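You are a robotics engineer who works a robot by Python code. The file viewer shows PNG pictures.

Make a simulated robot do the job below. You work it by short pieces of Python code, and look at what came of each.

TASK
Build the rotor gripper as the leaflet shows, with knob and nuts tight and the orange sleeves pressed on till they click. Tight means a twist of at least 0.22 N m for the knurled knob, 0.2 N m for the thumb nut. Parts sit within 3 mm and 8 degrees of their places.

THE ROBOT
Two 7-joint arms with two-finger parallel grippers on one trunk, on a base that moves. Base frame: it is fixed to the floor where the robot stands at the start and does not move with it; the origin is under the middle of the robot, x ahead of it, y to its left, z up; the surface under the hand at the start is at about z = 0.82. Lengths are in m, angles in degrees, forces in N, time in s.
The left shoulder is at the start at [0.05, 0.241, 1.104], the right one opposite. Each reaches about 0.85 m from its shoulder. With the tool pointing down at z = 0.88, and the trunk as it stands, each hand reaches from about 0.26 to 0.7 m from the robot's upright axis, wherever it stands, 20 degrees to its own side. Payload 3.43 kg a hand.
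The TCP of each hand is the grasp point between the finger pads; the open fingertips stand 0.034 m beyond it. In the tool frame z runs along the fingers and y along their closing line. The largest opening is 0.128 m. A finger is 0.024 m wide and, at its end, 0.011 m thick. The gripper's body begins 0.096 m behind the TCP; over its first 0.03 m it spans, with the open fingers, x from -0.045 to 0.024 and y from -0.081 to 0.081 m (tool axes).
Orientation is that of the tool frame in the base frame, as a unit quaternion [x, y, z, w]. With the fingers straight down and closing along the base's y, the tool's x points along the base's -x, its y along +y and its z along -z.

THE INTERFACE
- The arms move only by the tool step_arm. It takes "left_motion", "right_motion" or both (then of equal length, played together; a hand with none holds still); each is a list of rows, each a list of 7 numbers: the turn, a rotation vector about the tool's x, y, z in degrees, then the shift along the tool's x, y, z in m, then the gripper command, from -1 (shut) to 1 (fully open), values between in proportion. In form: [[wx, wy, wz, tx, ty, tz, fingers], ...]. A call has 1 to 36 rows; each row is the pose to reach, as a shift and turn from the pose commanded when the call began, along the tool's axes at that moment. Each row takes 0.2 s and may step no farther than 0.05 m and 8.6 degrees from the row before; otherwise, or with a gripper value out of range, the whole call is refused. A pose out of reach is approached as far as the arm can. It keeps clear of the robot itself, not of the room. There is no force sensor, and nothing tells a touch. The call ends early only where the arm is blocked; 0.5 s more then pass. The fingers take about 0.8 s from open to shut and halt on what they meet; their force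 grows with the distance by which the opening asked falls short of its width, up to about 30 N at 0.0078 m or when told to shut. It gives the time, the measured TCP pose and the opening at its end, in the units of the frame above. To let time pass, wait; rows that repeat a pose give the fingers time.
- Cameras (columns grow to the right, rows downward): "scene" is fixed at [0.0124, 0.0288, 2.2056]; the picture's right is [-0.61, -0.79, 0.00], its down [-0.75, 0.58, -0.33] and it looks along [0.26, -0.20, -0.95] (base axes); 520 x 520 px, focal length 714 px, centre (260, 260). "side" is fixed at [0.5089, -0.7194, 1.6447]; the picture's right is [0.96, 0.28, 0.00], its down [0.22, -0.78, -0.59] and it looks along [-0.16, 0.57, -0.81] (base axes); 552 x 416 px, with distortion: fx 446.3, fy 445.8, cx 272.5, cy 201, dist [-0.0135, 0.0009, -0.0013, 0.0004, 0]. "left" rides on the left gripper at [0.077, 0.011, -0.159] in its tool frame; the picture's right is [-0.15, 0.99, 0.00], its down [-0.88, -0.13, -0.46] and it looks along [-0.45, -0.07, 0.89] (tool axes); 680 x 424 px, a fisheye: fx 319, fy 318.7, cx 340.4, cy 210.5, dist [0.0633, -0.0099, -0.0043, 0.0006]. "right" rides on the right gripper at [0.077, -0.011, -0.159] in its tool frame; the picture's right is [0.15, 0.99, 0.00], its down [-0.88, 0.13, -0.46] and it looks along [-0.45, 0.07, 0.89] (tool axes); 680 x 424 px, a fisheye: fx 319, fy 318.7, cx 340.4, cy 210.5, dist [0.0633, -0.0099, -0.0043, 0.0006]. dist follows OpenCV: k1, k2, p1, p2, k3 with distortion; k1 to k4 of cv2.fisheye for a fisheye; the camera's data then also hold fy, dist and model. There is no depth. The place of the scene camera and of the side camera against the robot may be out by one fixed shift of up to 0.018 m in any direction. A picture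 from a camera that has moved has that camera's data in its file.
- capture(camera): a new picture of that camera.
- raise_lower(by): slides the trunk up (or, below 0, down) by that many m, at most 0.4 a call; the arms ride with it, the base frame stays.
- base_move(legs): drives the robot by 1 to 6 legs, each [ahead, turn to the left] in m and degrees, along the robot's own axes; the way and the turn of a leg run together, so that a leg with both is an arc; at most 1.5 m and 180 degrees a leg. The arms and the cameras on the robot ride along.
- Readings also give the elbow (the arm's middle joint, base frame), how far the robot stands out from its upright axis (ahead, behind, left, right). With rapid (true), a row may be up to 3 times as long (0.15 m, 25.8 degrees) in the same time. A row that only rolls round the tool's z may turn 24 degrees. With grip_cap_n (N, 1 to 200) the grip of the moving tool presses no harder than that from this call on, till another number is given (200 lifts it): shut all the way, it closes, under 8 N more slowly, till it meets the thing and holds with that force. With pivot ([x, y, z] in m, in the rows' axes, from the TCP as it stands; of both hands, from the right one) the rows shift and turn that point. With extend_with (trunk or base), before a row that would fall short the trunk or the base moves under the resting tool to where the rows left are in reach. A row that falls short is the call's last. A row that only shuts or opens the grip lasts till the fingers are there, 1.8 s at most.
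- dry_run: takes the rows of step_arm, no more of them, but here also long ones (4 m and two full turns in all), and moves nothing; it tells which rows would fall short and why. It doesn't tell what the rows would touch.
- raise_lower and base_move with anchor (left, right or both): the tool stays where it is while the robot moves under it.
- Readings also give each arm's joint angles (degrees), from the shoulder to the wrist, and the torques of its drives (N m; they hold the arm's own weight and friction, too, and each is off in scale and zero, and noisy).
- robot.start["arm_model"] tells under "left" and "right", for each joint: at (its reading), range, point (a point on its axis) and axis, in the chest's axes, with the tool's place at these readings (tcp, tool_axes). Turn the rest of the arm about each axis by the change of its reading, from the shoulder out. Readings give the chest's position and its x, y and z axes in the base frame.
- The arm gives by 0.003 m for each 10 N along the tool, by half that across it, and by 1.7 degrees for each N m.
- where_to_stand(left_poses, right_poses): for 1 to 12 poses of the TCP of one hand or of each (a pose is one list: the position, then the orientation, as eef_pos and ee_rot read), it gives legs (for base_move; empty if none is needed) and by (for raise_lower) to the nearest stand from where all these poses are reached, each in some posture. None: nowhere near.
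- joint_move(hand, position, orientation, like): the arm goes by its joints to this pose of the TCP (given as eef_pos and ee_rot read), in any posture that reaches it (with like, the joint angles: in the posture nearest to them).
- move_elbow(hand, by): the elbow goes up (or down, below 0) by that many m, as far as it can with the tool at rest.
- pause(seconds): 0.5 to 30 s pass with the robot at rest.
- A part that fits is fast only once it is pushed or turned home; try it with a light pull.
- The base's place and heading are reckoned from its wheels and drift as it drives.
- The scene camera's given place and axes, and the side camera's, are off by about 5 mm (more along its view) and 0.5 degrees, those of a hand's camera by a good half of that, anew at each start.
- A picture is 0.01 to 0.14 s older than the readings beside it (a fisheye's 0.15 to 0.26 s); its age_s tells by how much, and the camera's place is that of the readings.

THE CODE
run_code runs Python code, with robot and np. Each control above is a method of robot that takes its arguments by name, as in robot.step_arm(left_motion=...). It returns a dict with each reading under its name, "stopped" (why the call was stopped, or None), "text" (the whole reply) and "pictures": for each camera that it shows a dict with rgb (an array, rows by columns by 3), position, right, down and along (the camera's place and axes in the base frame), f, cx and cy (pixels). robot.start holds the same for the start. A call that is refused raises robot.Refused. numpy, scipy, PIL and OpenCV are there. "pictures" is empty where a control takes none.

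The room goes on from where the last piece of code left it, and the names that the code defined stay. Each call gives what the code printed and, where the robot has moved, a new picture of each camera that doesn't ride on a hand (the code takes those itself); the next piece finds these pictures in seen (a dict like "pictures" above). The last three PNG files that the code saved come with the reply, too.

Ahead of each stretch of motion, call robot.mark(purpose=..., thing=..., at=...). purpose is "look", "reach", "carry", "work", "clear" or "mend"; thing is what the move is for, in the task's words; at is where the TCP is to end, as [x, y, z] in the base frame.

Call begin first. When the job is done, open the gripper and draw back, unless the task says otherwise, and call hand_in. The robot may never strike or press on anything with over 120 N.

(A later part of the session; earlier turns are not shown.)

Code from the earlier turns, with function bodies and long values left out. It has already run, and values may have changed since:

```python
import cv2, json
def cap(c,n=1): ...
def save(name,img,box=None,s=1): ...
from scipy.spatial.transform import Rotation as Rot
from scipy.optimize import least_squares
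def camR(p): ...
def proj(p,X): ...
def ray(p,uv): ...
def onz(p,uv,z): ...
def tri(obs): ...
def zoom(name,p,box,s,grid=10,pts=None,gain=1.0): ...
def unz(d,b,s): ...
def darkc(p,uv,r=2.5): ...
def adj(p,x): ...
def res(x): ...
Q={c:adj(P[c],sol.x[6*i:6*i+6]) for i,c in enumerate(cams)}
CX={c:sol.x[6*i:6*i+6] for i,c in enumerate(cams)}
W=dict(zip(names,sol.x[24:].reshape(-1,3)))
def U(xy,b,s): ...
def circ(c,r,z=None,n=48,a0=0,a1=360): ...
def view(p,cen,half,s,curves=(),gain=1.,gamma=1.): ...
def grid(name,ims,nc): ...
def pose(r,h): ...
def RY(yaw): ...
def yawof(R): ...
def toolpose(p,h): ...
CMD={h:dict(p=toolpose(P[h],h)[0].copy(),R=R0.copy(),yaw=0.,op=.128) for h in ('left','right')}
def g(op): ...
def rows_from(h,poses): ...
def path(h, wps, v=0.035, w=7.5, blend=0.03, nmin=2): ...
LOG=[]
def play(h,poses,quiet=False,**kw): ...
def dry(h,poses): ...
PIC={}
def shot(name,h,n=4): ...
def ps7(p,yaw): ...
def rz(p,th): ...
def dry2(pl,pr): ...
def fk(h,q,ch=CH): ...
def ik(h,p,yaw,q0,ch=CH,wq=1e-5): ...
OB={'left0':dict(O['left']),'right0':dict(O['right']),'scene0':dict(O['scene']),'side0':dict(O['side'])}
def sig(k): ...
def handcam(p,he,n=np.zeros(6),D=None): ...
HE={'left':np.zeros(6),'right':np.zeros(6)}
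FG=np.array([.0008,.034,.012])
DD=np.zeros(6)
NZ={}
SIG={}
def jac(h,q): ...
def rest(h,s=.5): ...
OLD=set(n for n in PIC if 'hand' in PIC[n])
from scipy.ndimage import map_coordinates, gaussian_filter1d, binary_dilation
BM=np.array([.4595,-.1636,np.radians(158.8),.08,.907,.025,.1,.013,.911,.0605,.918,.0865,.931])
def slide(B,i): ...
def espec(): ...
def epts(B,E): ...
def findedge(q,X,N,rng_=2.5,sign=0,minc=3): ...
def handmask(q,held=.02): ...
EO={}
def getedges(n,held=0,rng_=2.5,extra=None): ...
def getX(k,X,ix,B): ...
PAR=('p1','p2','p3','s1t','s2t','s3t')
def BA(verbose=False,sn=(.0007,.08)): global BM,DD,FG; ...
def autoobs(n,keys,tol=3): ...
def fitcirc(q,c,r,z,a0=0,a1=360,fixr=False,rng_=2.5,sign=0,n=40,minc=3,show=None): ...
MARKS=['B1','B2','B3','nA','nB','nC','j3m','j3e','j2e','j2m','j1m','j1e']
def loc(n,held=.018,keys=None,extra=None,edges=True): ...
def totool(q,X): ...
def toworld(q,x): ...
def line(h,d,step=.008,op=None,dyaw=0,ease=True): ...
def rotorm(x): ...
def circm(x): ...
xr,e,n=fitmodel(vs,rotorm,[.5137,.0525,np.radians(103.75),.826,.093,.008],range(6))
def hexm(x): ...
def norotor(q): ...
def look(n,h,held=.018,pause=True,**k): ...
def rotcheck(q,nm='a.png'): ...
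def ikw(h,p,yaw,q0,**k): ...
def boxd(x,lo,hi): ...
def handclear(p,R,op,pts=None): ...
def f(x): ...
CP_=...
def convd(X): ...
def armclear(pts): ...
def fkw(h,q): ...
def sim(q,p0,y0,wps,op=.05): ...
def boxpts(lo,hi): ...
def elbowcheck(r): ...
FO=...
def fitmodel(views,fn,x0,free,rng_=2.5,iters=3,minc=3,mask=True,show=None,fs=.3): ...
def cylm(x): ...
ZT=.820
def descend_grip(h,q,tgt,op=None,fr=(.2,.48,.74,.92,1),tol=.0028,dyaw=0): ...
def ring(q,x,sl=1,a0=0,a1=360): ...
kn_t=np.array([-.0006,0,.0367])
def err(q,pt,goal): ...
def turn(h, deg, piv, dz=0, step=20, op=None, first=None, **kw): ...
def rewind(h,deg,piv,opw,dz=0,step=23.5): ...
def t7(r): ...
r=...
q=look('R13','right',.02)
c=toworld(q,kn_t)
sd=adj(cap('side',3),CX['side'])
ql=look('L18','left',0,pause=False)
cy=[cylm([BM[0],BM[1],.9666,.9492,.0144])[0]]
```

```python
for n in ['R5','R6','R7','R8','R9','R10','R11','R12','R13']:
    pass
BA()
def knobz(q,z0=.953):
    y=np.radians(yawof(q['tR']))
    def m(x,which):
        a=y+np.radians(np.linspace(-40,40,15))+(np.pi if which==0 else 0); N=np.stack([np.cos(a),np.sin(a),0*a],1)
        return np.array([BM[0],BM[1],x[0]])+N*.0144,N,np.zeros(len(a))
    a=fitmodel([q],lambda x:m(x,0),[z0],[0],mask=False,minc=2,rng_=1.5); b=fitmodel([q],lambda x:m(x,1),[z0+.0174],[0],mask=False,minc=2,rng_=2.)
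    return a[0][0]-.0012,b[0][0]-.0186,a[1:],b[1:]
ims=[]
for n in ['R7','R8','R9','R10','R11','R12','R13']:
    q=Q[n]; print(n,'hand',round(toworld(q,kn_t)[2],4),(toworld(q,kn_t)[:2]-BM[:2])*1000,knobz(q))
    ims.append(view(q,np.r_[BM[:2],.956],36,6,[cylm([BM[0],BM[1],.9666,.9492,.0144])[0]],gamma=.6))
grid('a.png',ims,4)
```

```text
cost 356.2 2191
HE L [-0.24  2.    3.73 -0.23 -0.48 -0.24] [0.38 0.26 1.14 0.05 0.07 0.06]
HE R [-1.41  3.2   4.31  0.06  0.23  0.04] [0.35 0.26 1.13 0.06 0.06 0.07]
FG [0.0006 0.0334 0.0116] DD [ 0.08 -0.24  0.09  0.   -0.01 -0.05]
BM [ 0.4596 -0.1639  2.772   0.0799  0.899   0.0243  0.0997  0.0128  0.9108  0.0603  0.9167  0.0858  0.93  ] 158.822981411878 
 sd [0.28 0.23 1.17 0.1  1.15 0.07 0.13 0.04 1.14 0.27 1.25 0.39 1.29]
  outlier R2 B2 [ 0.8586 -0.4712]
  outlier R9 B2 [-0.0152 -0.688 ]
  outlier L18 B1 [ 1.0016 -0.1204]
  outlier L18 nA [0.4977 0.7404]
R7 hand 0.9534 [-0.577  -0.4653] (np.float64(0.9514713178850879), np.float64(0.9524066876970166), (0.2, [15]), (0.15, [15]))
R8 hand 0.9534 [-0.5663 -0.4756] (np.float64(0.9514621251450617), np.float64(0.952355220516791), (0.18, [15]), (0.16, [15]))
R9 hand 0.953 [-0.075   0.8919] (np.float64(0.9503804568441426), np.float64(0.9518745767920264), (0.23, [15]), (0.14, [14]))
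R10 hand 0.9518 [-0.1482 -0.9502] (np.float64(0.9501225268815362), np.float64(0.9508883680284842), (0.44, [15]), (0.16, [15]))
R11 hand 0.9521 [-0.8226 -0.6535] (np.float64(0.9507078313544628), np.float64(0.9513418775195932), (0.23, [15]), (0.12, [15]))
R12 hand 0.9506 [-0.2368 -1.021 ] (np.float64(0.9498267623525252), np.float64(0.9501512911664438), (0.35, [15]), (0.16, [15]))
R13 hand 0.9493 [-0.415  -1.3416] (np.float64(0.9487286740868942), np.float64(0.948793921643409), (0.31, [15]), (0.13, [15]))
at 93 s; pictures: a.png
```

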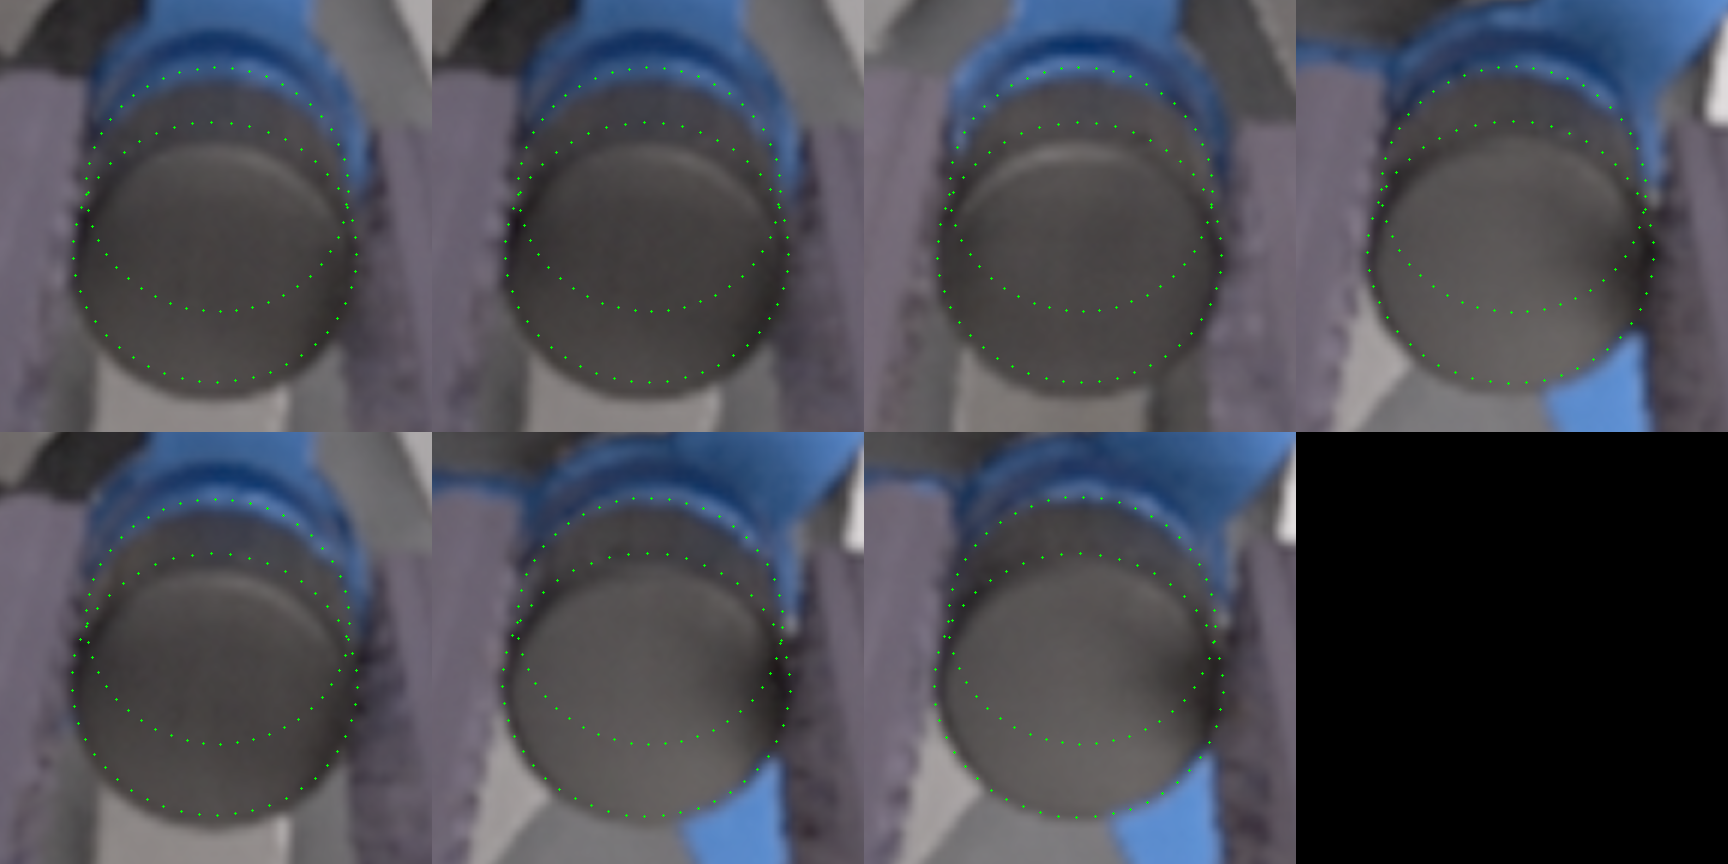

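```python
import inspect
_src_note='gauge: keep slide top at the contact-checked height'
_ls=least_squares
def BA(verbose=False,sn=(.0007,.08),skip=()):
    global FG,DD,BM
    pics=[n for n in OB if n not in skip]; hp=[n for n in pics if 'hand' in PIC[n]]
    nm=sorted({k for c in pics for k in OB[c] if sum(k in OB[d] for d in pics)>1 and k not in PAR})
    x0=np.r_[HE['left'],HE['right'],CX['scene'],CX['side'],FG,DD,BM,np.ravel([NZ.get(n,np.zeros(6)) for n in hp]),np.ravel([W[k] for k in nm])]
    b0=46; o=b0+6*len(hp); ix={k:i for i,k in enumerate(nm)}
    pre={n:([k for k in OB[n] if k in ix or k in PAR]) for n in pics}
    def cam1(n,x):
        if n in hp:
            i=hp.index(n); return handcam(PIC[n],x[:6] if PIC[n]['hand']=='left' else x[6:12],x[b0+6*i:b0+6+6*i],x[27:33] if n in OLD else None)
        return adj(PIC[n],x[12:18] if n.startswith('scene') else x[18:24])
    def blk(n,x):
        C=cam1(n,x);X=x[o:].reshape(-1,3);B=x[33:46];r=[np.zeros(0)];ks=pre[n]
        if ks: r.append(((proj(C,np.array([getX(k,X,ix,B) for k in ks]))-np.array([OB[n][k] for k in ks]))/np.array([SIG.get((n,k),sig(k)) for k in ks])[:,None]).ravel())
        if n in EO and len(EO[n][0]):
            E,uv,nn=EO[n]; r.append(((proj(C,epts(B,E)[0])-uv)*nn).sum(1)/.7)
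        for n2,sx,sy,op,uv in FO:
            if n2==n: r.append((proj(C,C['tp']+C['tR']@np.array([sx*x[26],sy*(op/2+x[24]),x[25]]))[0]-uv)/.6)
        return np.concatenate(r)
    def pri(x):
        s=np.r_[[.002]*3,[np.radians(.25)]*3]; s2=np.r_[[.012]*3,[np.radians(.6)]*3]
        return np.concatenate([x[:6]/s,x[6:12]/s,x[12:18]/s2,x[18:24]/s2,(x[24:27]-[.0005,.034,.012])/[.001,.0007,.0007],x[27:33]/[.005,.005,.0003,.0005,.0005,.02],(x[33:46]-x0[33:46])/.02,[(x[41]-.9121)/.0002],(x[b0:o].reshape(-1,6)/np.r_[[sn[0]]*3,[np.radians(sn[1])]*3]).ravel()])
    dep={}
    for n in pics:
        d=list(range(33,46))+[o+3*ix[k]+j for k in pre[n] if k in ix for j in range(3)]
        if n in hp: d+=list(range(0,6) if PIC[n]['hand']=='left' else range(6,12))+list(range(24,33))+list(range(b0+6*hp.index(n),b0+6*hp.index(n)+6))
        else: d+=list(range(12,18) if n.startswith('scene') else range(18,24))
        dep[n]=d
    def f(x): return np.concatenate([blk(n,x) for n in pics]+[pri(x)])
    def J(x):
        out=[]
        for n in pics+[None]:
            fn=(lambda y:blk(n,y)) if n else pri; r0=fn(x); Jn=np.zeros((len(r0),len(x)))
            for j in (dep[n] if n else range(o)):
                y=x.copy();y[j]+=1e-6; Jn[:,j]=(fn(y)-r0)/1e-6
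            out.append(Jn)
        return np.vstack(out)
    s=least_squares(f,x0,J,loss='soft_l1',x_scale=.001,f_scale=1.2,max_nfev=25,ftol=1e-4); x=s.x
    sd=np.sqrt(np.diag(np.linalg.inv(s.jac.T@s.jac)))
    HE['left'],HE['right'],CX['scene'],CX['side'],FG,DD,BM=x[:6],x[6:12],x[12:18],x[18:24],x[24:27],x[27:33],x[33:46]
    for i,n in enumerate(hp): NZ[n]=x[b0+6*i:b0+6+6*i]
    for k in nm+list(PAR): W[k]=getX(k,x[o:].reshape(-1,3),ix,BM)
    Q.update({n:cam1(n,x) for n in pics})
    sc=np.r_[[1000]*3,[57.3]*3]
    print('cost',round(s.cost,1),len(s.fun)-len(x))
    print('HE L',np.round(x[:6]*sc,2),np.round(sd[:6]*sc,2)); print('HE R',np.round(x[6:12]*sc,2),np.round(sd[6:12]*sc,2)); print('FG',FG,'DD',np.round(DD*sc,2))
    print('BM',BM,np.degrees(BM[2]),'\n sd',np.round(sd[33:46]*1000,2))
    if verbose:
        for k in nm: print(k,W[k],np.round(sd[o+3*ix[k]:o+3*ix[k]+3]*1000,1))
for n in ['R8','R11','R12','L18']: OB.pop(n,None)
BA()
r=rewind('right',328,kn_t*0,.042,dz=-.0005)
for d in (164,82,82):
    r=turn('right',d,kn_t*0,dz=.00125*d/360,step=22)
    if abs(t7(r))>.15: break
q=look('R14','right',.02); e=err(q,kn_t,np.r_[BM[:2],.948]); print(knobz(q,.95))
```

```text
cost 293.2 1872
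HE L [-0.16  2.04  2.4  -0.23 -0.44 -0.25] [0.4  0.27 0.44 0.06 0.07 0.07]
HE R [-1.19  3.23  3.09  0.09  0.22  0.03] [0.37 0.28 0.44 0.06 0.06 0.07]
FG [0.0008 0.0326 0.0117] DD [ 0.09 -0.13  0.11  0.   -0.01 -0.05]
BM [ 0.4594 -0.1638  2.7724  0.0799  0.9002  0.0243  0.0997  0.0128  0.9121  0.0603  0.918   0.0858  0.9312] 158.84604880365058 
 sd [0.31 0.25 1.24 0.11 0.27 0.08 0.14 0.05 0.2  0.28 0.57 0.39 0.67]
rewound t 98.3 stopped None meas-cmd mm [-1.5  1.  -1.9] op 0.0288 q [99.0, 24.5, -103.0, 91.6, -81.9, 80.4, -159.9] tau [17.59, 0.36, 4.56, -1.12, -0.01, 0.11, -0.02]
t 100.5 stopped None meas-cmd mm [-0.9  2.2 -1.3] rot [ 0.2  -0.41 -0.05] op 0.0288 q7 3.3 tau [17.74, 1.2, 3.68, -2.09, -0.2, 1.05, 0.07]
t 101.9 stopped None meas-cmd mm [-1.   1.9 -1.6] rot [ 0.07 -0.61 -0.27] op 0.0288 q7 83.9 tau [17.2, 1.06, 3.33, -1.24, 0.35, 1.12, 0.04]
t 103.2 stopped None meas-cmd mm [-1.2  1.8 -1. ] rot [ 0.1  -0.35 -0.43] op 0.0288 q7 162.2 tau [17.16, 0.57, 3.17, -2.64, 0.11, 0.82, 0.03]
rest t 103.7 meas-cmd mm [-1.2  1.8 -1. ] rot [ 0.19 -0.29 -0.43] op 0.0288 tau [17.05, 0.87, 2.68, -2.85, -0.02, 0.91, 0.01]
R14 marks [] edges 68 cost 15.2 noise [-0.88 -0.09 -0.85 -0.    0.02 -0.05] sd [0.18 0.17 0.3 ]
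   tcp [ 0.4587 -0.165   0.9848] tcp-cmd [-0.74  0.74 -0.32] rot [ 0.08 -0.32 -0.45]
   part - goal mm [-0.23 -0.57  0.07]
(np.float64(0.9487203210268808), np.float64(0.9489937904906626), (0.25, [15]), (0.12, [15]))
at 104 s; pictures: scene, side
```

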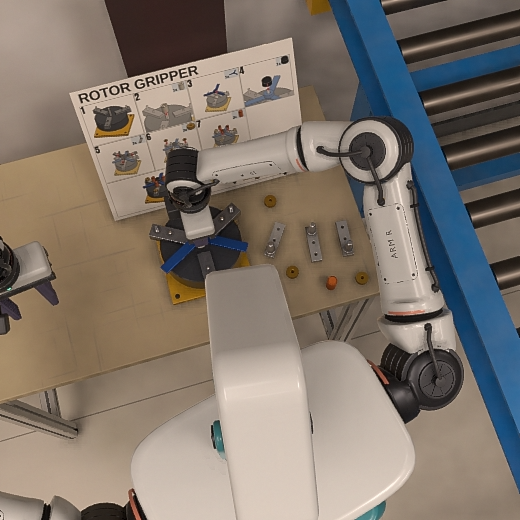

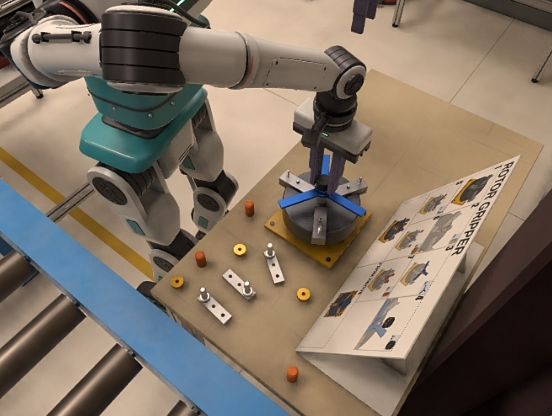

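```python
def rewind(h,deg,opw,sh=(0,0,0),step=23.5,unload=0):
    c=CMD[h]; n=int(np.ceil(deg/step)); v=np.ones(n+1); v[0]=.5; v[-1]=.5; fr=np.cumsum(v)/v.sum()
    s=c['R'].T@np.array(sh,float); u=np.array([0,0,-unload]); rows=[]
    if unload: rows.append([0,0,0,*map(float,u),-1.])
    rows+=[[0,0,0,*map(float,u),g(opw)]]+[[0,0,float(-deg*f),*map(float,u+s*f),g(opw)] for f in fr]
    rows+=[[0,0,float(-deg),*map(float,u+s),-1.]]
    r=robot.step_arm(**{h+'_motion':rows})
    R2=c['R']@Rot.from_euler('z',-deg,degrees=True).as_matrix()
    CMD[h]=dict(p=c['p']+c['R']@(u+s),R=R2,yaw=c['yaw']+deg,op=0.); c=CMD[h]
    pm,Rm=pose(r,h); LOG.append((h,dict(c),r))
    print('rewound t',r['t'],'stopped',r['stopped'],'meas-cmd mm',np.round((pm-c['p'])*1000,1),'op',r[h+'_opening'],'q',r[h+'_joint angles'],'tau',r[h+'_joint torques'])
    if r['stopped']: print(r['text'])
    return r
r=rewind('right',328,.042,sh=(.0004,.0007,.0005))
tot=0
for d in (66,66,66,66,64):
    r=turn('right',d,kn_t*0,dz=.00125*d/360,step=22); tot+=d
    if abs(t7(r))>.15: break
print(tot)
q=look('R15','right',.02); e=err(q,kn_t,np.r_[BM[:2],.948]); print(knobz(q,.949))
```

```text
rewound t 108.6 stopped None meas-cmd mm [-1.3  0.8 -1.8] op 0.0289 q [99.9, 24.3, -103.5, 91.6, -81.3, 80.2, -159.6] tau [17.3, 0.21, 4.83, -1.41, 0.01, 0.19, -0.02]
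t 109.7 stopped None meas-cmd mm [-1.3  1.3 -1.9] rot [-0.17 -0.19  0.09] op 0.0289 q7 -93.8 tau [17.87, 0.21, 4.76, -1.61, 0.11, 0.22, 0.03]
t 110.7 stopped None meas-cmd mm [-1.   1.3 -1.8] rot [-0.16  0.01  0.25] op 0.0288 q7 -28.6 tau [17.4, 0.6, 3.85, -1.53, 0.24, 0.78, 0.16]
132
rest t 111.2 meas-cmd mm [-1.   1.3 -1.8] rot [-0.09 -0.08 -0.08] op 0.0288 tau [17.36, 0.7, 3.95, -1.29, 0.09, 0.76, 0.17]
R15 marks ['B2', 'nB', 'nC'] edges 83 cost 16.9 noise [ 0.72 -0.79  0.06  0.01  0.05  0.27] sd [0.18 0.15 0.23]
   tcp [ 0.4594 -0.1632  0.9849] tcp-cmd [-0.52  1.8  -0.28] rot [-0.13 -0.14  0.07]
   part - goal mm [-0.02 -0.1   0.16]
(np.float64(0.9490522096980815), np.float64(0.9487464858395661), (0.49, [13]), (0.18, [15]))
at 111 s; pictures: scene, side
```

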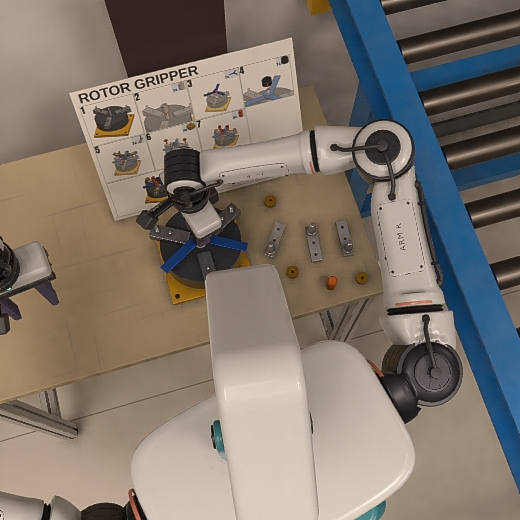

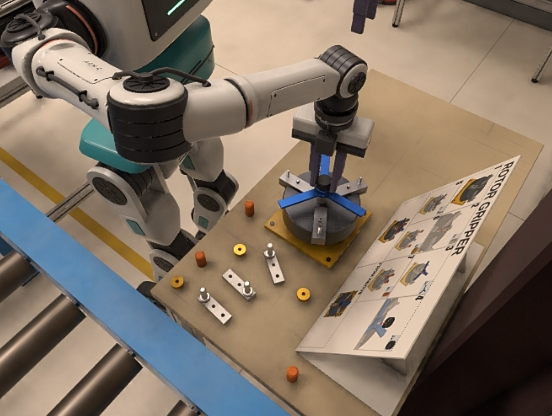

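```python
hist=[]
for i in range(4):
    r=turn('right',10,kn_t*0,step=5); hist.append(t7(r))
    if t7(r)>.38: break
print(hist)
```

```text
t 111.9 stopped None meas-cmd mm [-1.2  0.5 -1.8] rot [-0.25 -0.05  0.22] op 0.0289 q7 -18.9 tau [17.95, 0.64, 4.29, -1.91, 0.26, 0.15, 0.22]
t 112.7 stopped None meas-cmd mm [-1.1  0.8 -1.8] rot [-0.16  0.04  0.42] op 0.0288 q7 -9.3 tau [17.55, 0.51, 4.68, -1.7, 0.22, -0.05, 0.21]
t 113.6 stopped None meas-cmd mm [-1.5  0.5 -0.9] rot [ 0.16 -0.31  0.26] op 0.0289 q7 0.8 tau [17.16, -0.27, 4.71, -2.26, 0.17, 0.25, 0.2]
t 114.5 stopped None meas-cmd mm [-1.6  0.6 -0.9] rot [ 0.04 -0.11  0.16] op 0.029 q7 10.9 tau [17.73, -0.16, 4.69, -2.11, 0.21, 0.08, 0.19]
[0.22, 0.21, 0.2, 0.19]
at 114 s; pictures: scene, side
```

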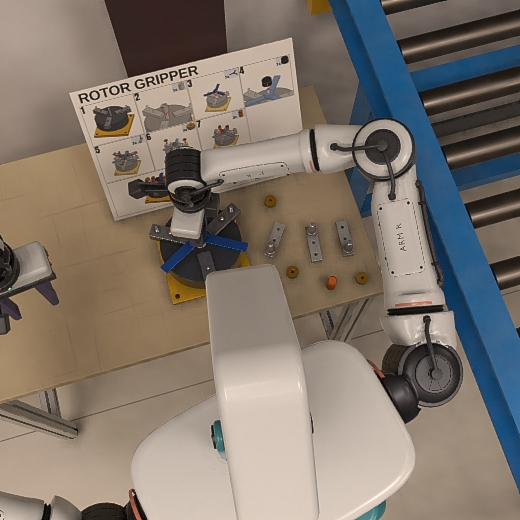

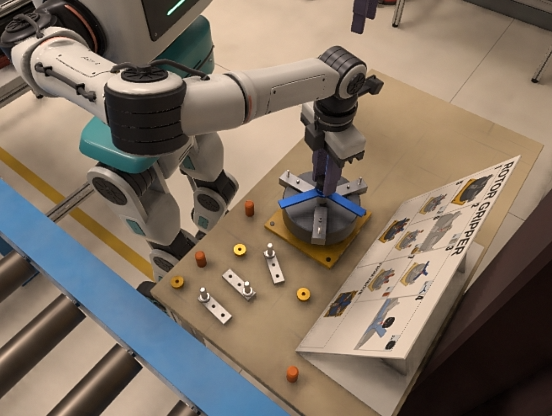

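```python
c=CMD['right']
r=robot.step_arm(right_motion=[[0,0,0,0,0,0,-1.]],grip_cap_n=200); print(r['right_opening'],r['right_joint torques'])
hist=[]
for i in range(2):
    r=turn('right',12,kn_t*0,step=6); hist.append(t7(r))
    if t7(r)>.38: break
print(hist)
q=look('R16','right',.02); print(knobz(q,.949))
x,e,n=fitmodel([q],rotorm,[BM[0],BM[1],BM[2]-np.pi/3,.9375,xr[4],xr[5]],[0,1,2,3],minc=5); print(x,np.degrees(x[2]),e,n)
grid('a.png',[view(q,toworld(q,kn_t),150,2.6,[],gamma=.6),view(q,toworld(q,kn_t),36,10.8,[],gamma=.6)],2)
```

```text
0.0288 [17.24, 0.56, 4.59, -2.15, 0.2, 0.14, -0.17]
t 115.8 stopped None meas-cmd mm [-1.6  0.7 -0.9] rot [ 0.14 -0.08  0.63] op 0.0287 q7 22.3 tau [17.75, 0.14, 4.39, -2.32, 0.3, -0.03, 0.31]
t 116.6 stopped None meas-cmd mm [-2.   1.8 -1.4] rot [ 0.13 -0.09  0.73] op 0.0287 q7 33.9 tau [18.12, 0.93, 4.18, -2.94, -0.27, 0.18, 0.29]
[0.31, 0.29]
rest t 117.1 meas-cmd mm [-2.1  1.7 -1.4] rot [0.11 0.02 0.62] op 0.0287 tau [18.17, 0.67, 4.02, -3.45, -0.57, 0.24, 0.28]
R16 marks ['nC', 'j3e'] edges 80 cost 14.9 noise [ 0.49  0.06 -0.55 -0.01  0.01 -0.02] sd [0.16 0.16 0.28]
   tcp [ 0.4587 -0.1641  0.9848] tcp-cmd [-1.22  0.89 -0.34] rot [0.08 0.01 0.57]
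(np.float64(0.9480505712149516), np.float64(0.9484779050918521), (0.48, [15]), (0.15, [15]))
[ 0.46   -0.1639  1.7188  0.9383  0.0937  0.0089] 98.48254937978615 0.1 [45]
at 117 s; pictures: scene, side, a.png
```

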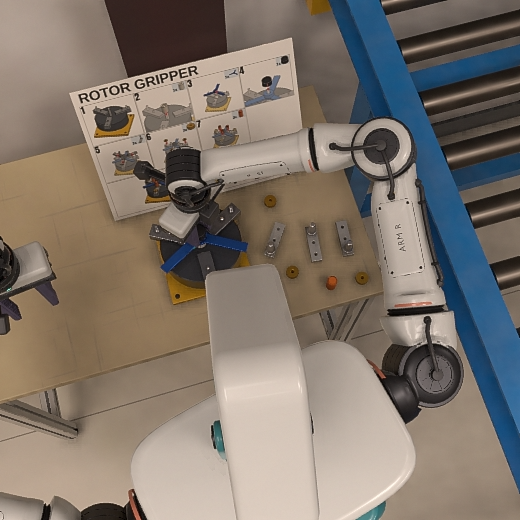

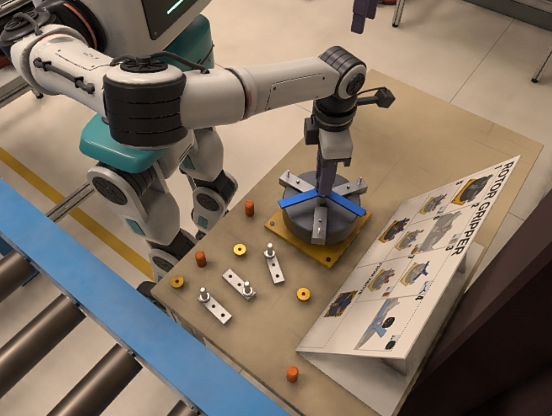

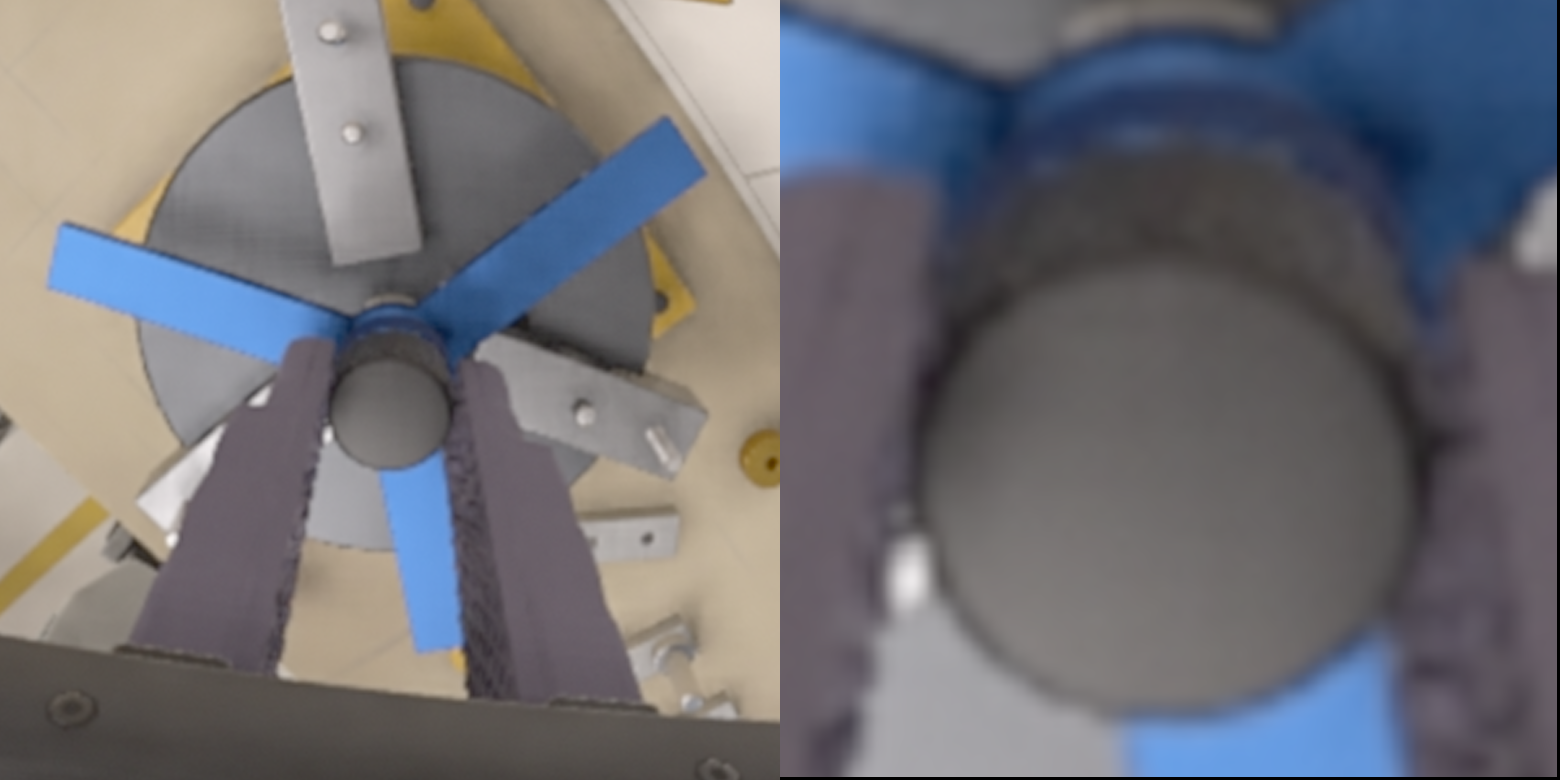

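```python
def ang(v): return np.degrees(np.arctan2(v[1],v[0]))
print(CMD['right']['yaw'],{k:ang(W[k+'e']-W[k+'m']) for k in('j1','j2','j3')})
c=CMD['right']; p0=c['p']; y0=c['yaw']
robot.mark(purpose='clear',thing='knurled knob',at=(p0+[0,0,.035]).tolist())
r=play('right',[(p0,y0,.044)],quiet=True)
r=play('right',[(p0+[0,0,z],y0,.044) for z in (.008,.02,.032)],quiet=True)
ja=ang(W['j1e']-W['j1m']); u=np.array([np.cos(np.radians(ja)),np.sin(np.radians(ja)),0])
gp=W['j1m']+u*.010; yw=ja-180
robot.mark(purpose='reach',thing='first jaw',at=[gp[0],gp[1],.856])
t=np.r_[gp[:2],.96]
ps=path('right',[(np.array([.40,-.29,1.025]),(y0+yw)/2,.044),(t+[0,0,.03],yw,.044),(t,yw,.044)],v=.035,blend=.06)
dry('right',ps+[(t-[0,0,.105],yw,.044)])
r=play('right',ps); elbowcheck(r)
q_,e=ikw('right',np.r_[gp[:2],.856],yw,r['right_joint angles']); x,R,pts,_=fkw('right',q_); print(np.round(q_),pts[3],armclear(pts),handclear(x,R,.044,CP_))
```

```text
-160.0 {'j1': np.float64(-27.1142872598316), 'j2': np.float64(151.79049504946994), 'j3': np.float64(-56.785271526040106)}
every row is in reach
t 121.6 stopped None meas-cmd mm [-1.   1.7 -0.4] rot [ 0.06 -0.25  0.04] op 0.0435
  q [114.5, 75.5, -123.2, 117.0, -89.1, 78.7, 57.6] tau [10.25, -2.2, 4.36, -0.31, 0.0, 0.19, 0.04] chest [0.0005, 0.0001, 1.2234]
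elbow [0.053, -0.5525, 1.2524] arm clear [109.  92.] hand conv 23.0 leaf 179.0
[ 101.   70. -129.  111.  -97.   62.   60.] [ 0.0847 -0.5476  1.2337] [99. 23.] [109. 151.  54. 126.  22.  70.  75.  51.]
at 122 s; pictures: scene, side
```

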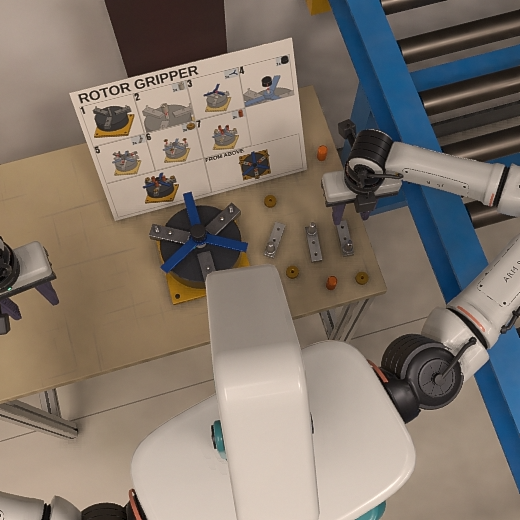

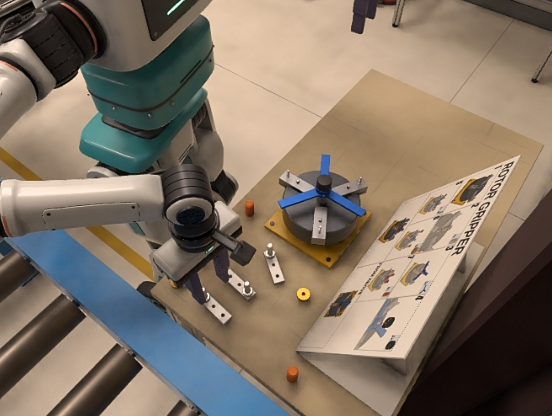

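```python
t=np.r_[gp[:2],.888]-np.array([-.0007,.001,0])
r=play('right',path('right',[(t,yw,.044)],v=.022)); elbowcheck(r)
q=look('R17','right',0)
def jawm(x):  # x,y (mid hole), ang, ztop, halfw, end, hole spacing, hole r, post-end
    u=np.array([np.cos(x[2]),np.sin(x[2]),0]); v=np.array([-u[1],u[0],0]); c=np.array([x[0],x[1],x[3]]); X=[];N=[];S=[]
    for t in np.linspace(-.012,.036,17):
        for s in(-1,1): X.append(c+u*t+v*s*x[4]); N.append(v*s); S.append(1)
    for t in np.linspace(-.7,.7,6): X.append(c+u*x[5]+v*t*x[4]); N.append(u); S.append(1)
    for d in (0,x[6]):
        for a in np.radians(np.arange(0,360,22.5)):
            n=np.array([np.cos(a),np.sin(a),0]); X.append(c+u*d+n*x[7]); N.append(n); S.append(0)
    return np.array(X),np.array(N),np.array(S)
x0=[*W['j1m'][:2],np.radians(ja),.8303,.01,.039,.026,.0031]
xj,e,n=fitmodel([q,Q['R2'],Q['right0'],Q['side0'],Q['R1'],Q['left0']],jawm,x0,range(8),rng_=1.5); print(xj,np.degrees(xj[2]),e,n)
xj1,e,n=fitmodel([q],jawm,xj,[0,1,2,4,5,6,7],rng_=1.5); print(xj1,np.degrees(xj1[2]),e,n)
grid('a.png',[view(q,W['j1m'],70,7,[],gamma=.7),view(q,W['j1m'],70,7,[jawm(xj1)[0]],gamma=.7)],2)
```

```text
t 123.0 stopped None meas-cmd mm [-2.9 -0.1 -0.6] rot [-0.08 -0.33  0.04] op 0.0435
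  q [101.1, 73.2, -122.6, 113.7, -96.3, 68.4, 58.7] tau [9.85, -1.13, 4.05, -0.09, -0.07, 0.08, 0.01] chest [0.0011, -0.0002, 1.2247]
elbow [0.0691, -0.5519, 1.2347] arm clear [99. 39.] hand conv 21.0 leaf 149.0
rest t 123.5 meas-cmd mm [-2.9 -0.2 -0.7] rot [-0.08 -0.33  0.04] op 0.0435 tau [10.66, -0.53, 4.22, 0.28, 0.06, 0.12, 0.0]
R17 marks ['B1', 'B3', 'nB', 'nC', 'j3m', 'j3e', 'j2e', 'j2m', 'j1m', 'j1e'] edges 0 cost 6.3 noise [ 0.29 -2.41 -0.62 -0.03 -0.08  0.08] sd [0.2  0.13 0.29]
   tcp [ 0.3181 -0.4234  0.8875] tcp-cmd [-0.61 -0.92 -0.48] rot [-0.07 -0.35  0.11]
[ 0.3091 -0.4169 -0.4762  0.8297  0.0109  0.0397  0.0261  0.0029] -27.282238818849248 0.23 [66, 55, 55, 49, 55, 54]
[ 0.309  -0.4168 -0.4752  0.8297  0.0109  0.0397  0.026   0.0032] -27.22812409472321 0.14 [66]
at 124 s; pictures: scene, side, a.png
```

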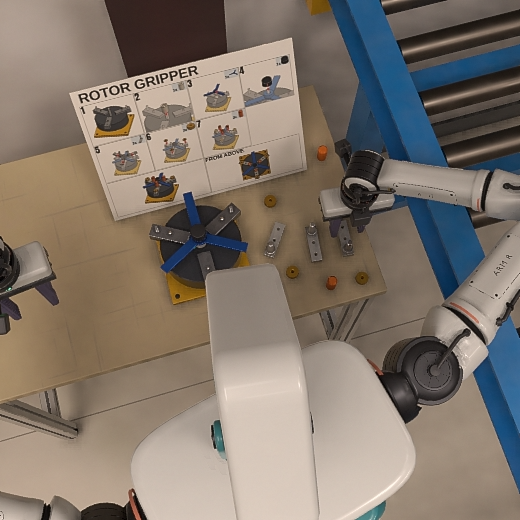

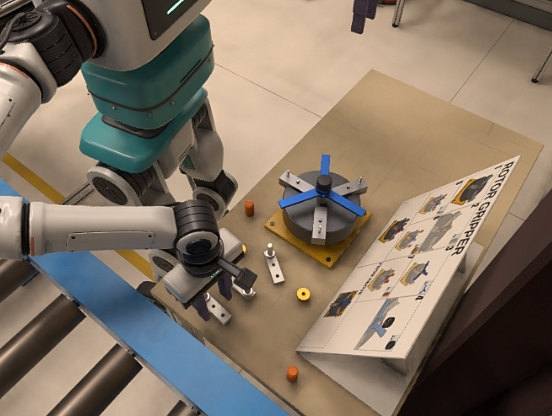

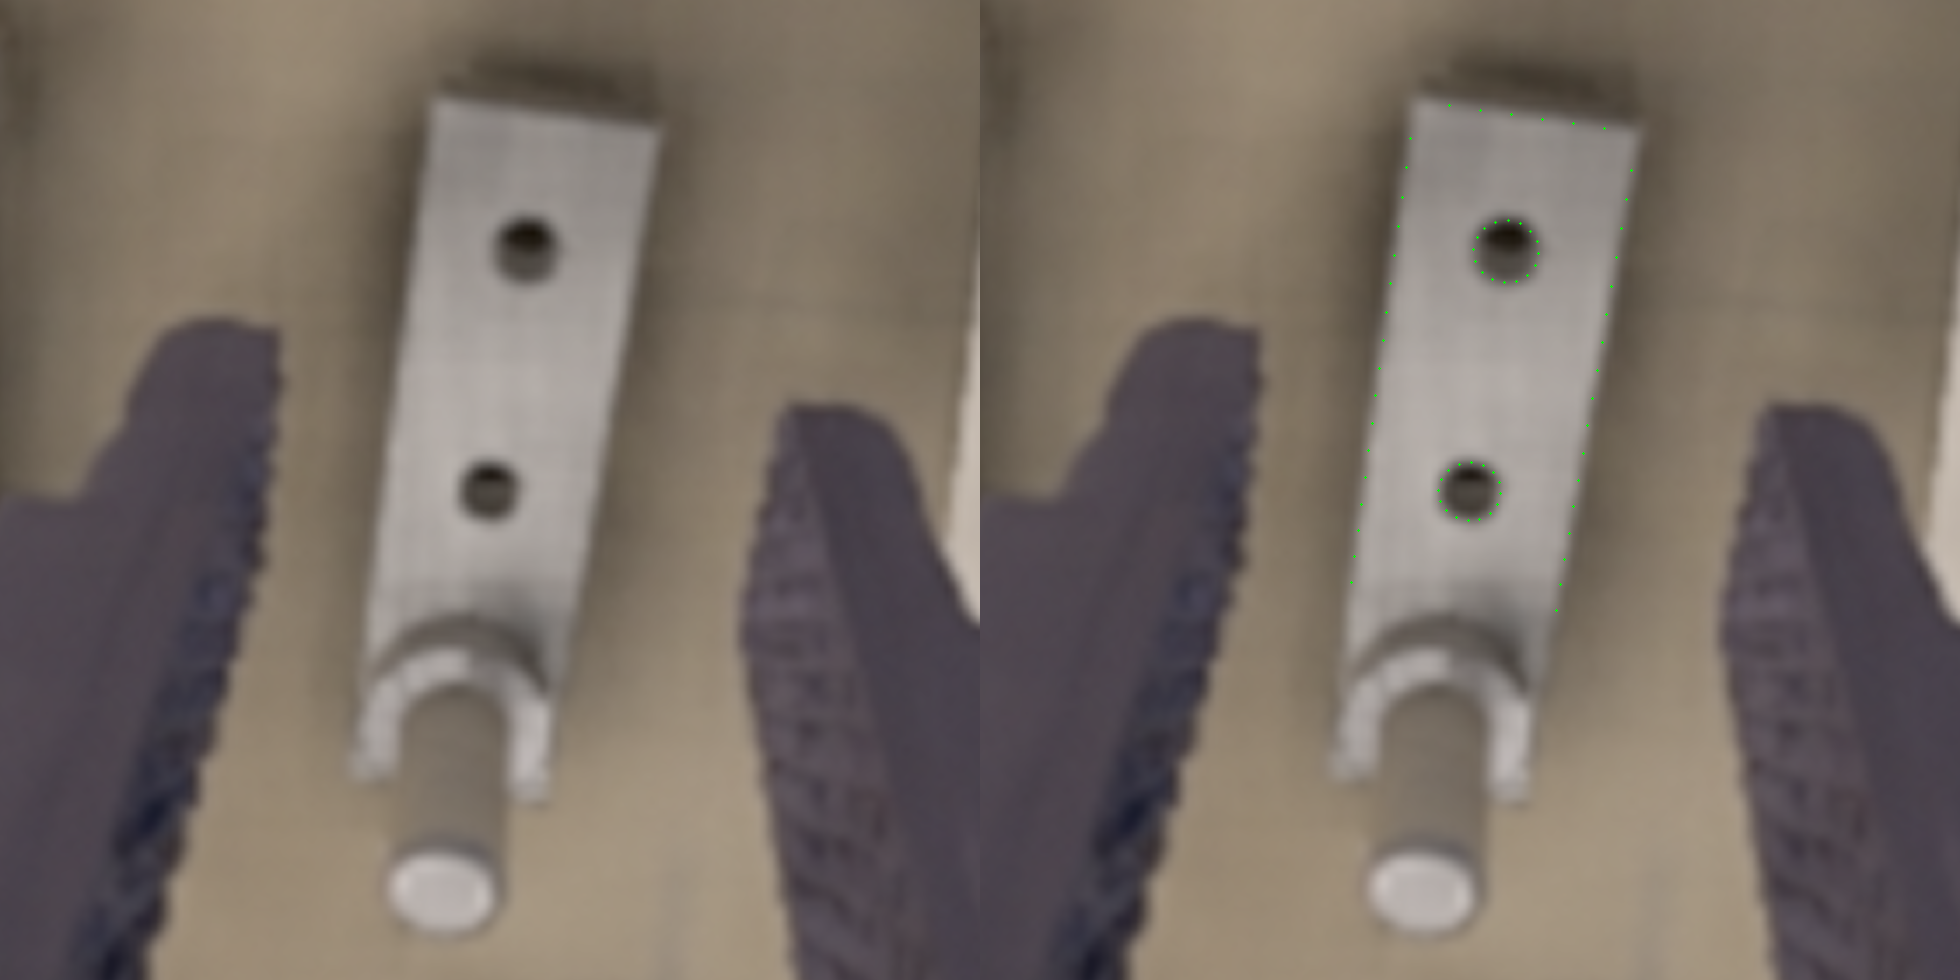

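```python
JX=xj1.copy(); JX[3]=.830
def jaw_grip(q,xj1,nm):
    u=np.array([np.cos(xj1[2]),np.sin(xj1[2])]); tgt=np.r_[xj1[:2]+u*.010,.8565]
    dy=(np.degrees(xj1[2])-yawof(q['tR'])+90)%180-90
    r=descend_grip('right',q,tgt,dyaw=dy); elbowcheck(r)
    q=look(nm,'right',.02,keys=[k for k in MARKS if k in FREE])
    x,e,n=fitmodel([q],jawm,np.r_[xj1[:3],JX[3:]],[0,1,2],rng_=2,mask=True); print(x,np.degrees(x[2]),e,n)
    u=np.array([np.cos(x[2]),np.sin(x[2]),0]); m=np.r_[x[:2],ZT]
    J=dict(m=totool(q,m),e=totool(q,m+u*.026),yaw=np.degrees(x[2])-yawof(q['tR'])); print(J)
    grid('a.png',[view(q,m+u*.01+[0,0,.01],64,7,[jawm(x)[0]],gamma=.7)],1)
    return q,J
FREE=set(MARKS)-{'j1m','j1e'}; MARKS=[k for k in MARKS if k in FREE]
for k in('j1m','j1e'): OB['R17'].pop(k,None)
q,J=jaw_grip(q,xj1,'R18')
```

```text
t 124.8 stopped None meas-cmd mm [-1.4 -0.8 -2. ] rot [-0.05 -0.22 -0.2 ] op 0.0435
  q [96.5, 70.9, -123.6, 111.5, -98.9, 63.6, 60.4] tau [10.48, -0.71, 4.24, 0.11, 0.02, 0.08, 0.01] chest [0.0012, -0.0001, 1.2247]
t 126.0 stopped None meas-cmd mm [-1.1 -0.4 -2. ] rot [-0.05 -0.22 -0.2 ] op 0.0209
  q [96.5, 70.8, -123.6, 111.5, -98.9, 63.6, 60.5] tau [10.81, -0.94, 4.09, 0.11, 0.03, 0.19, 0.02] chest [0.0012, -0.0001, 1.2247]
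elbow [0.0824, -0.5474, 1.2276] arm clear [94. 19.] hand conv 24.0 leaf 134.0
rest t 126.5 meas-cmd mm [-1.1 -0.4 -2. ] rot [-0.05 -0.22 -0.2 ] op 0.0209 tau [10.67, -0.7, 4.29, -0.02, 0.06, 0.11, 0.02]
R18 marks ['B1', 'B3', 'nB', 'j3m', 'j3e', 'j2e', 'j2m'] edges 0 cost 5.9 noise [-0.39 -3.   -0.28  0.05 -0.02  0.07] sd [0.17 0.2  0.35]
   tcp [ 0.3185 -0.4212  0.8558] tcp-cmd [-0.04 -0.78 -1.23] rot [-0.07 -0.26 -0.02]
[ 0.3094 -0.4166 -0.4699  0.83    0.0109  0.0397  0.026   0.0032] -26.924246531562698 0.19 [43]
{'m': array([-0.0103,  0.0001,  0.0357]), 'e': array([ 0.0157, -0.0001,  0.0358]), 'yaw': np.float64(-179.5640941128108)}
at 127 s; pictures: scene, side, a.png
```

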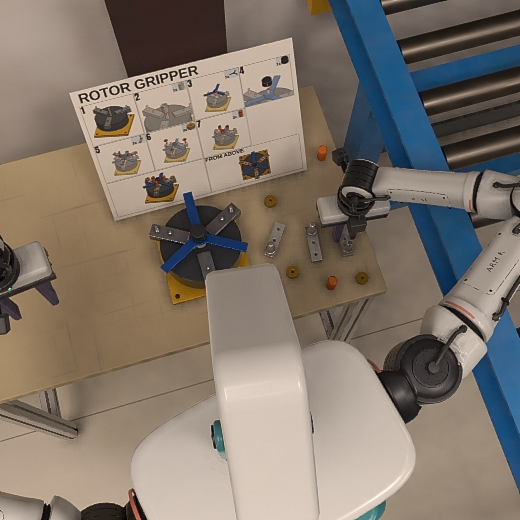

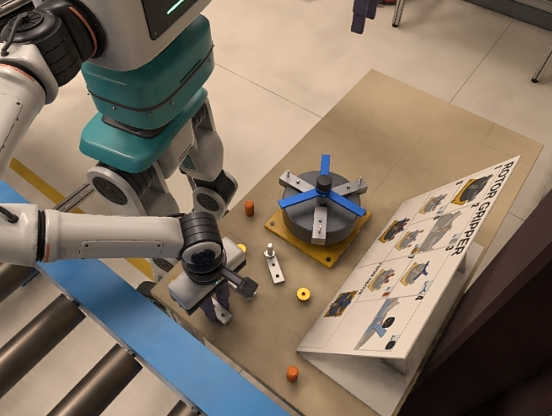

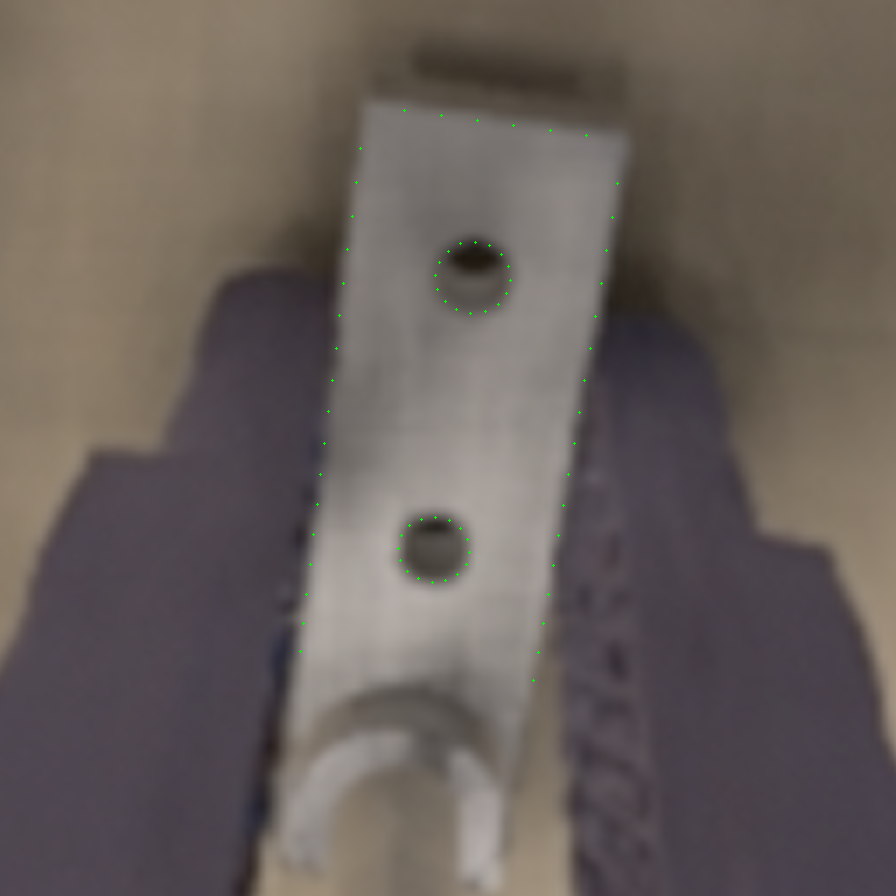

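```python
RO,e,n=fitmodel([Q[k] for k in('R13','R14','R15','R16','R9','R10')],rotorm,[BM[0],BM[1],BM[2]-np.pi/3,.9378,xr[4],xr[5]],range(6),minc=5); print(RO,np.degrees(RO[2]),e,n)
OCC={'knob':np.r_[circ(BM,.016,.93),circ(BM,.016,.969)]}
def hullmask(q,sets,dil=3):
    m=np.zeros(q['f32'].shape[:2],np.uint8)
    for S in sets: cv2.fillConvexPoly(m,cv2.convexHull(np.round(proj(q,S)).astype(np.int32)),1)
    return binary_dilation(m,iterations=dil) if len(sets) else m.astype(bool)
def at(m,uv):
    ii=np.clip(np.round(uv).astype(int),0,[m.shape[1]-1,m.shape[0]-1]); return m[ii[:,1],ii[:,0]]
def jawhull(m,u):
    v=np.array([-u[1],u[0],0]); m=np.array(m)
    return [np.array([m+u*a+v*b+[0,0,c] for a in(-.036,.04) for b in(-.011,.011) for c in(0,.01)]),np.r_[circ(m-u*.024,.01,m[2]+.01,n=12),circ(m-u*.024,.01,m[2]+.056,n=12)]]
def loc(n,held=.018,keys=None,occ=None,**k):
    p=PIC[n]; h=p['hand']; NZ[n]=np.zeros(6); OB[n]={}
    import io,contextlib
    for it in range(3):
        q=Q[n]=handcam(p,HE[h],NZ[n]); hm=hullmask(q,list(OCC.values())+(occ(q) if occ else [])); fm=handmask(q,held)
        OB[n]={}
        with contextlib.redirect_stdout(io.StringIO()): autoobs(n,MARKS if keys is None else keys,(4.5,2,1.2)[it])
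        m2=binary_dilation(hm|fm,iterations=3)
        OB[n]={k_:v for k_,v in OB[n].items() if not at(m2,v[None])[0]}
        nr=norotor(p); getedges(n,held,(4,2.5,2)[it],lambda X,uv:nr(X,uv)&~at(hm,uv))
        XR,NR,_=rotorm(RO); uvr,nnr,ok,_=findedge(q,XR,NR,(4,2.5,2)[it],0,6); d=q['position']-XR
        ok&=((d*NR).sum(1)/np.linalg.norm(d,axis=1)<.04)&~at(hm|fm,uvr)
        ks=list(OB[n]); E,uv,nn=EO[n]; XE=np.r_[epts(BM,E)[0] if len(E) else np.zeros((0,3)),XR[ok]]; uv=np.r_[uv,uvr[ok]]; nn=np.r_[nn,nnr[ok]]
        def f(x):
            C=handcam(p,HE[h],x); r=[x/np.r_[[.0012]*3,[np.radians(.08)]*3]]
            if ks: r.append(((proj(C,[W[k_] for k_ in ks])-np.array([OB[n][k_] for k_ in ks]))/.3).ravel())
            if len(XE): r.append(((proj(C,XE)-uv)*nn).sum(1)/.6)
            return np.concatenate(r)
        s=least_squares(f,NZ[n],loss='soft_l1',x_scale=.001); NZ[n]=s.x
    q=Q[n]=handcam(p,HE[h],NZ[n]); sd=np.sqrt(np.diag(np.linalg.inv(s.jac.T@s.jac))); q['used']=uv
    print(n,'marks',len(ks),'edges',len(E),int(ok.sum()),'cost',round(s.cost,1),'noise',np.round(NZ[n]*np.r_[[1000]*3,[57.3]*3],2),'sd',np.round(sd[:3]*1000,2))
    print('   tcp',q['tp'],'tcp-cmd',np.round((q['tp']-p['cmd']['p'])*1000,2),'rot',np.round(Rot.from_matrix(q['tR']@p['cmd']['R'].T).as_rotvec(degrees=True),2))
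    return q
def look(n,h,held=.018,pause=True,**k):
    if pause: rest(h)
    p=cap(h,3); p['hand']=h; p['cmd']=dict(CMD[h]); PIC[n]=p
    return loc(n,held,**k)
def jawocc(q):
    m=toworld(q,J['m']); e=toworld(q,J['e']); return jawhull(m,(e-m)/np.linalg.norm(e-m))
def jawcheck(q,i,nm='a.png'):
    u,v=slide(BM,i); c=np.r_[BM[:2],0]; m=toworld(q,J['m']); e=toworld(q,J['e'])
    x,er,n=fitmodel([q],jawm,np.r_[m[:2],np.radians(ang(e-m)),(m[2]+e[2])/2+.01,JX[4:]],[0,1,2],rng_=1.5)
    uu=np.array([np.cos(x[2]),np.sin(x[2])]); 
    em=m[:2]-(c+u*.060)[:2]; ee=e[:2]-(c+u*.086)[:2]; da=(ang(e-m)-ang(u)+180)%360-180
    print('   rigid: pin',np.round(em*1000,2),'stud',np.round(ee*1000,2),'ang',round(da,2),'bottom above slide',np.round((np.array([m[2],e[2]])-BM[8])*1000,2))
    print('   seen : pin',np.round((x[:2]-(c+u*.06)[:2])*1000,2),'stud',np.round((x[:2]+uu*.026-(c+u*.086)[:2])*1000,2),er,n)
    grid(nm,[view(q,e,150,2.8,[onz(q,q['used'],.9)],gamma=.7),view(q,(m+e)/2+[0,0,.01],60,7,[jawm(x)[0]],gamma=.7)],2)
    return em,ee,da,(m[2]+e[2])/2-BM[8]
def jaw_carry(i,via,name,off=(-.0008,.0012,0)):
    u,v=slide(BM,i); y0=CMD['right']['yaw']; yw=ang(u)-J['yaw']; yw=y0+(yw-y0+180)%360-180
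    tgt=np.r_[BM[:2],BM[12]+.004]+u*.086-RY(yw)@J['e']; t=tgt-off; p0=CMD['right']['p']
    robot.mark(purpose='carry',thing=name,at=[tgt[0],tgt[1],.948])
    ps=path('right',[(p0+[0,0,.07],y0,0)]+[(np.array(p),y0+(yw-y0)*f,0) for p,f in via]+[(t+[0,0,.045],yw,0)],v=.035,blend=.06)
    ps+=[(t+[0,0,z],yw,0) for z in (.03,.016,.006,0)]
    d=robot.dry_run(right_motion=rows_from('right',ps))['text']; print(d)
    if 'every row' in d: return play('right',ps)
r=jaw_carry(2,[((.37,-.33,1.02),.3)],'first jaw')
q=look('R19','right',0,occ=jawocc); em,ee,da,hz=jawcheck(q,2)
```

```text
[ 0.4594 -0.1641  1.7233  0.9373  0.0941  0.009 ] 98.73775697030331 0.28 [35, 35, 42, 45, 40, 36]
every row is in reach
t 130.7 stopped None meas-cmd mm [-0.5 -0.2 -0.5] rot [-0.11 -0.04 -0.13] op 0.0209
  q [96.7, 10.5, -104.6, 71.1, -79.4, 79.7, 11.4] tau [19.74, 0.56, 4.46, -1.35, 0.05, 0.02, 0.02] chest [0.0013, -0.0002, 1.2248]
rest t 131.2 meas-cmd mm [-0.6 -0.2 -0.2] rot [-0.11 -0.04 -0.13] op 0.0209 tau [20.07, 0.64, 4.53, -1.77, 0.13, 0.14, 0.0]
R19 marks 1 edges 10 20 cost 9.5 noise [ 0.6  -0.17 -1.03 -0.    0.    0.3 ] sd [0.21 0.22 0.31]
   tcp [ 0.515  -0.1193  0.9708] tcp-cmd [ 0.03  1.62 -0.29] rot [-0.1  -0.08  0.05]
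   rigid: pin [0.89 0.35] stud [0.87 0.37] ang 0.05 bottom above slide [23.01 22.89]
   seen : pin [0.9  0.68] stud [0.98 0.58] 0.22 [37]
at 131 s; pictures: scene, side, a.png
```

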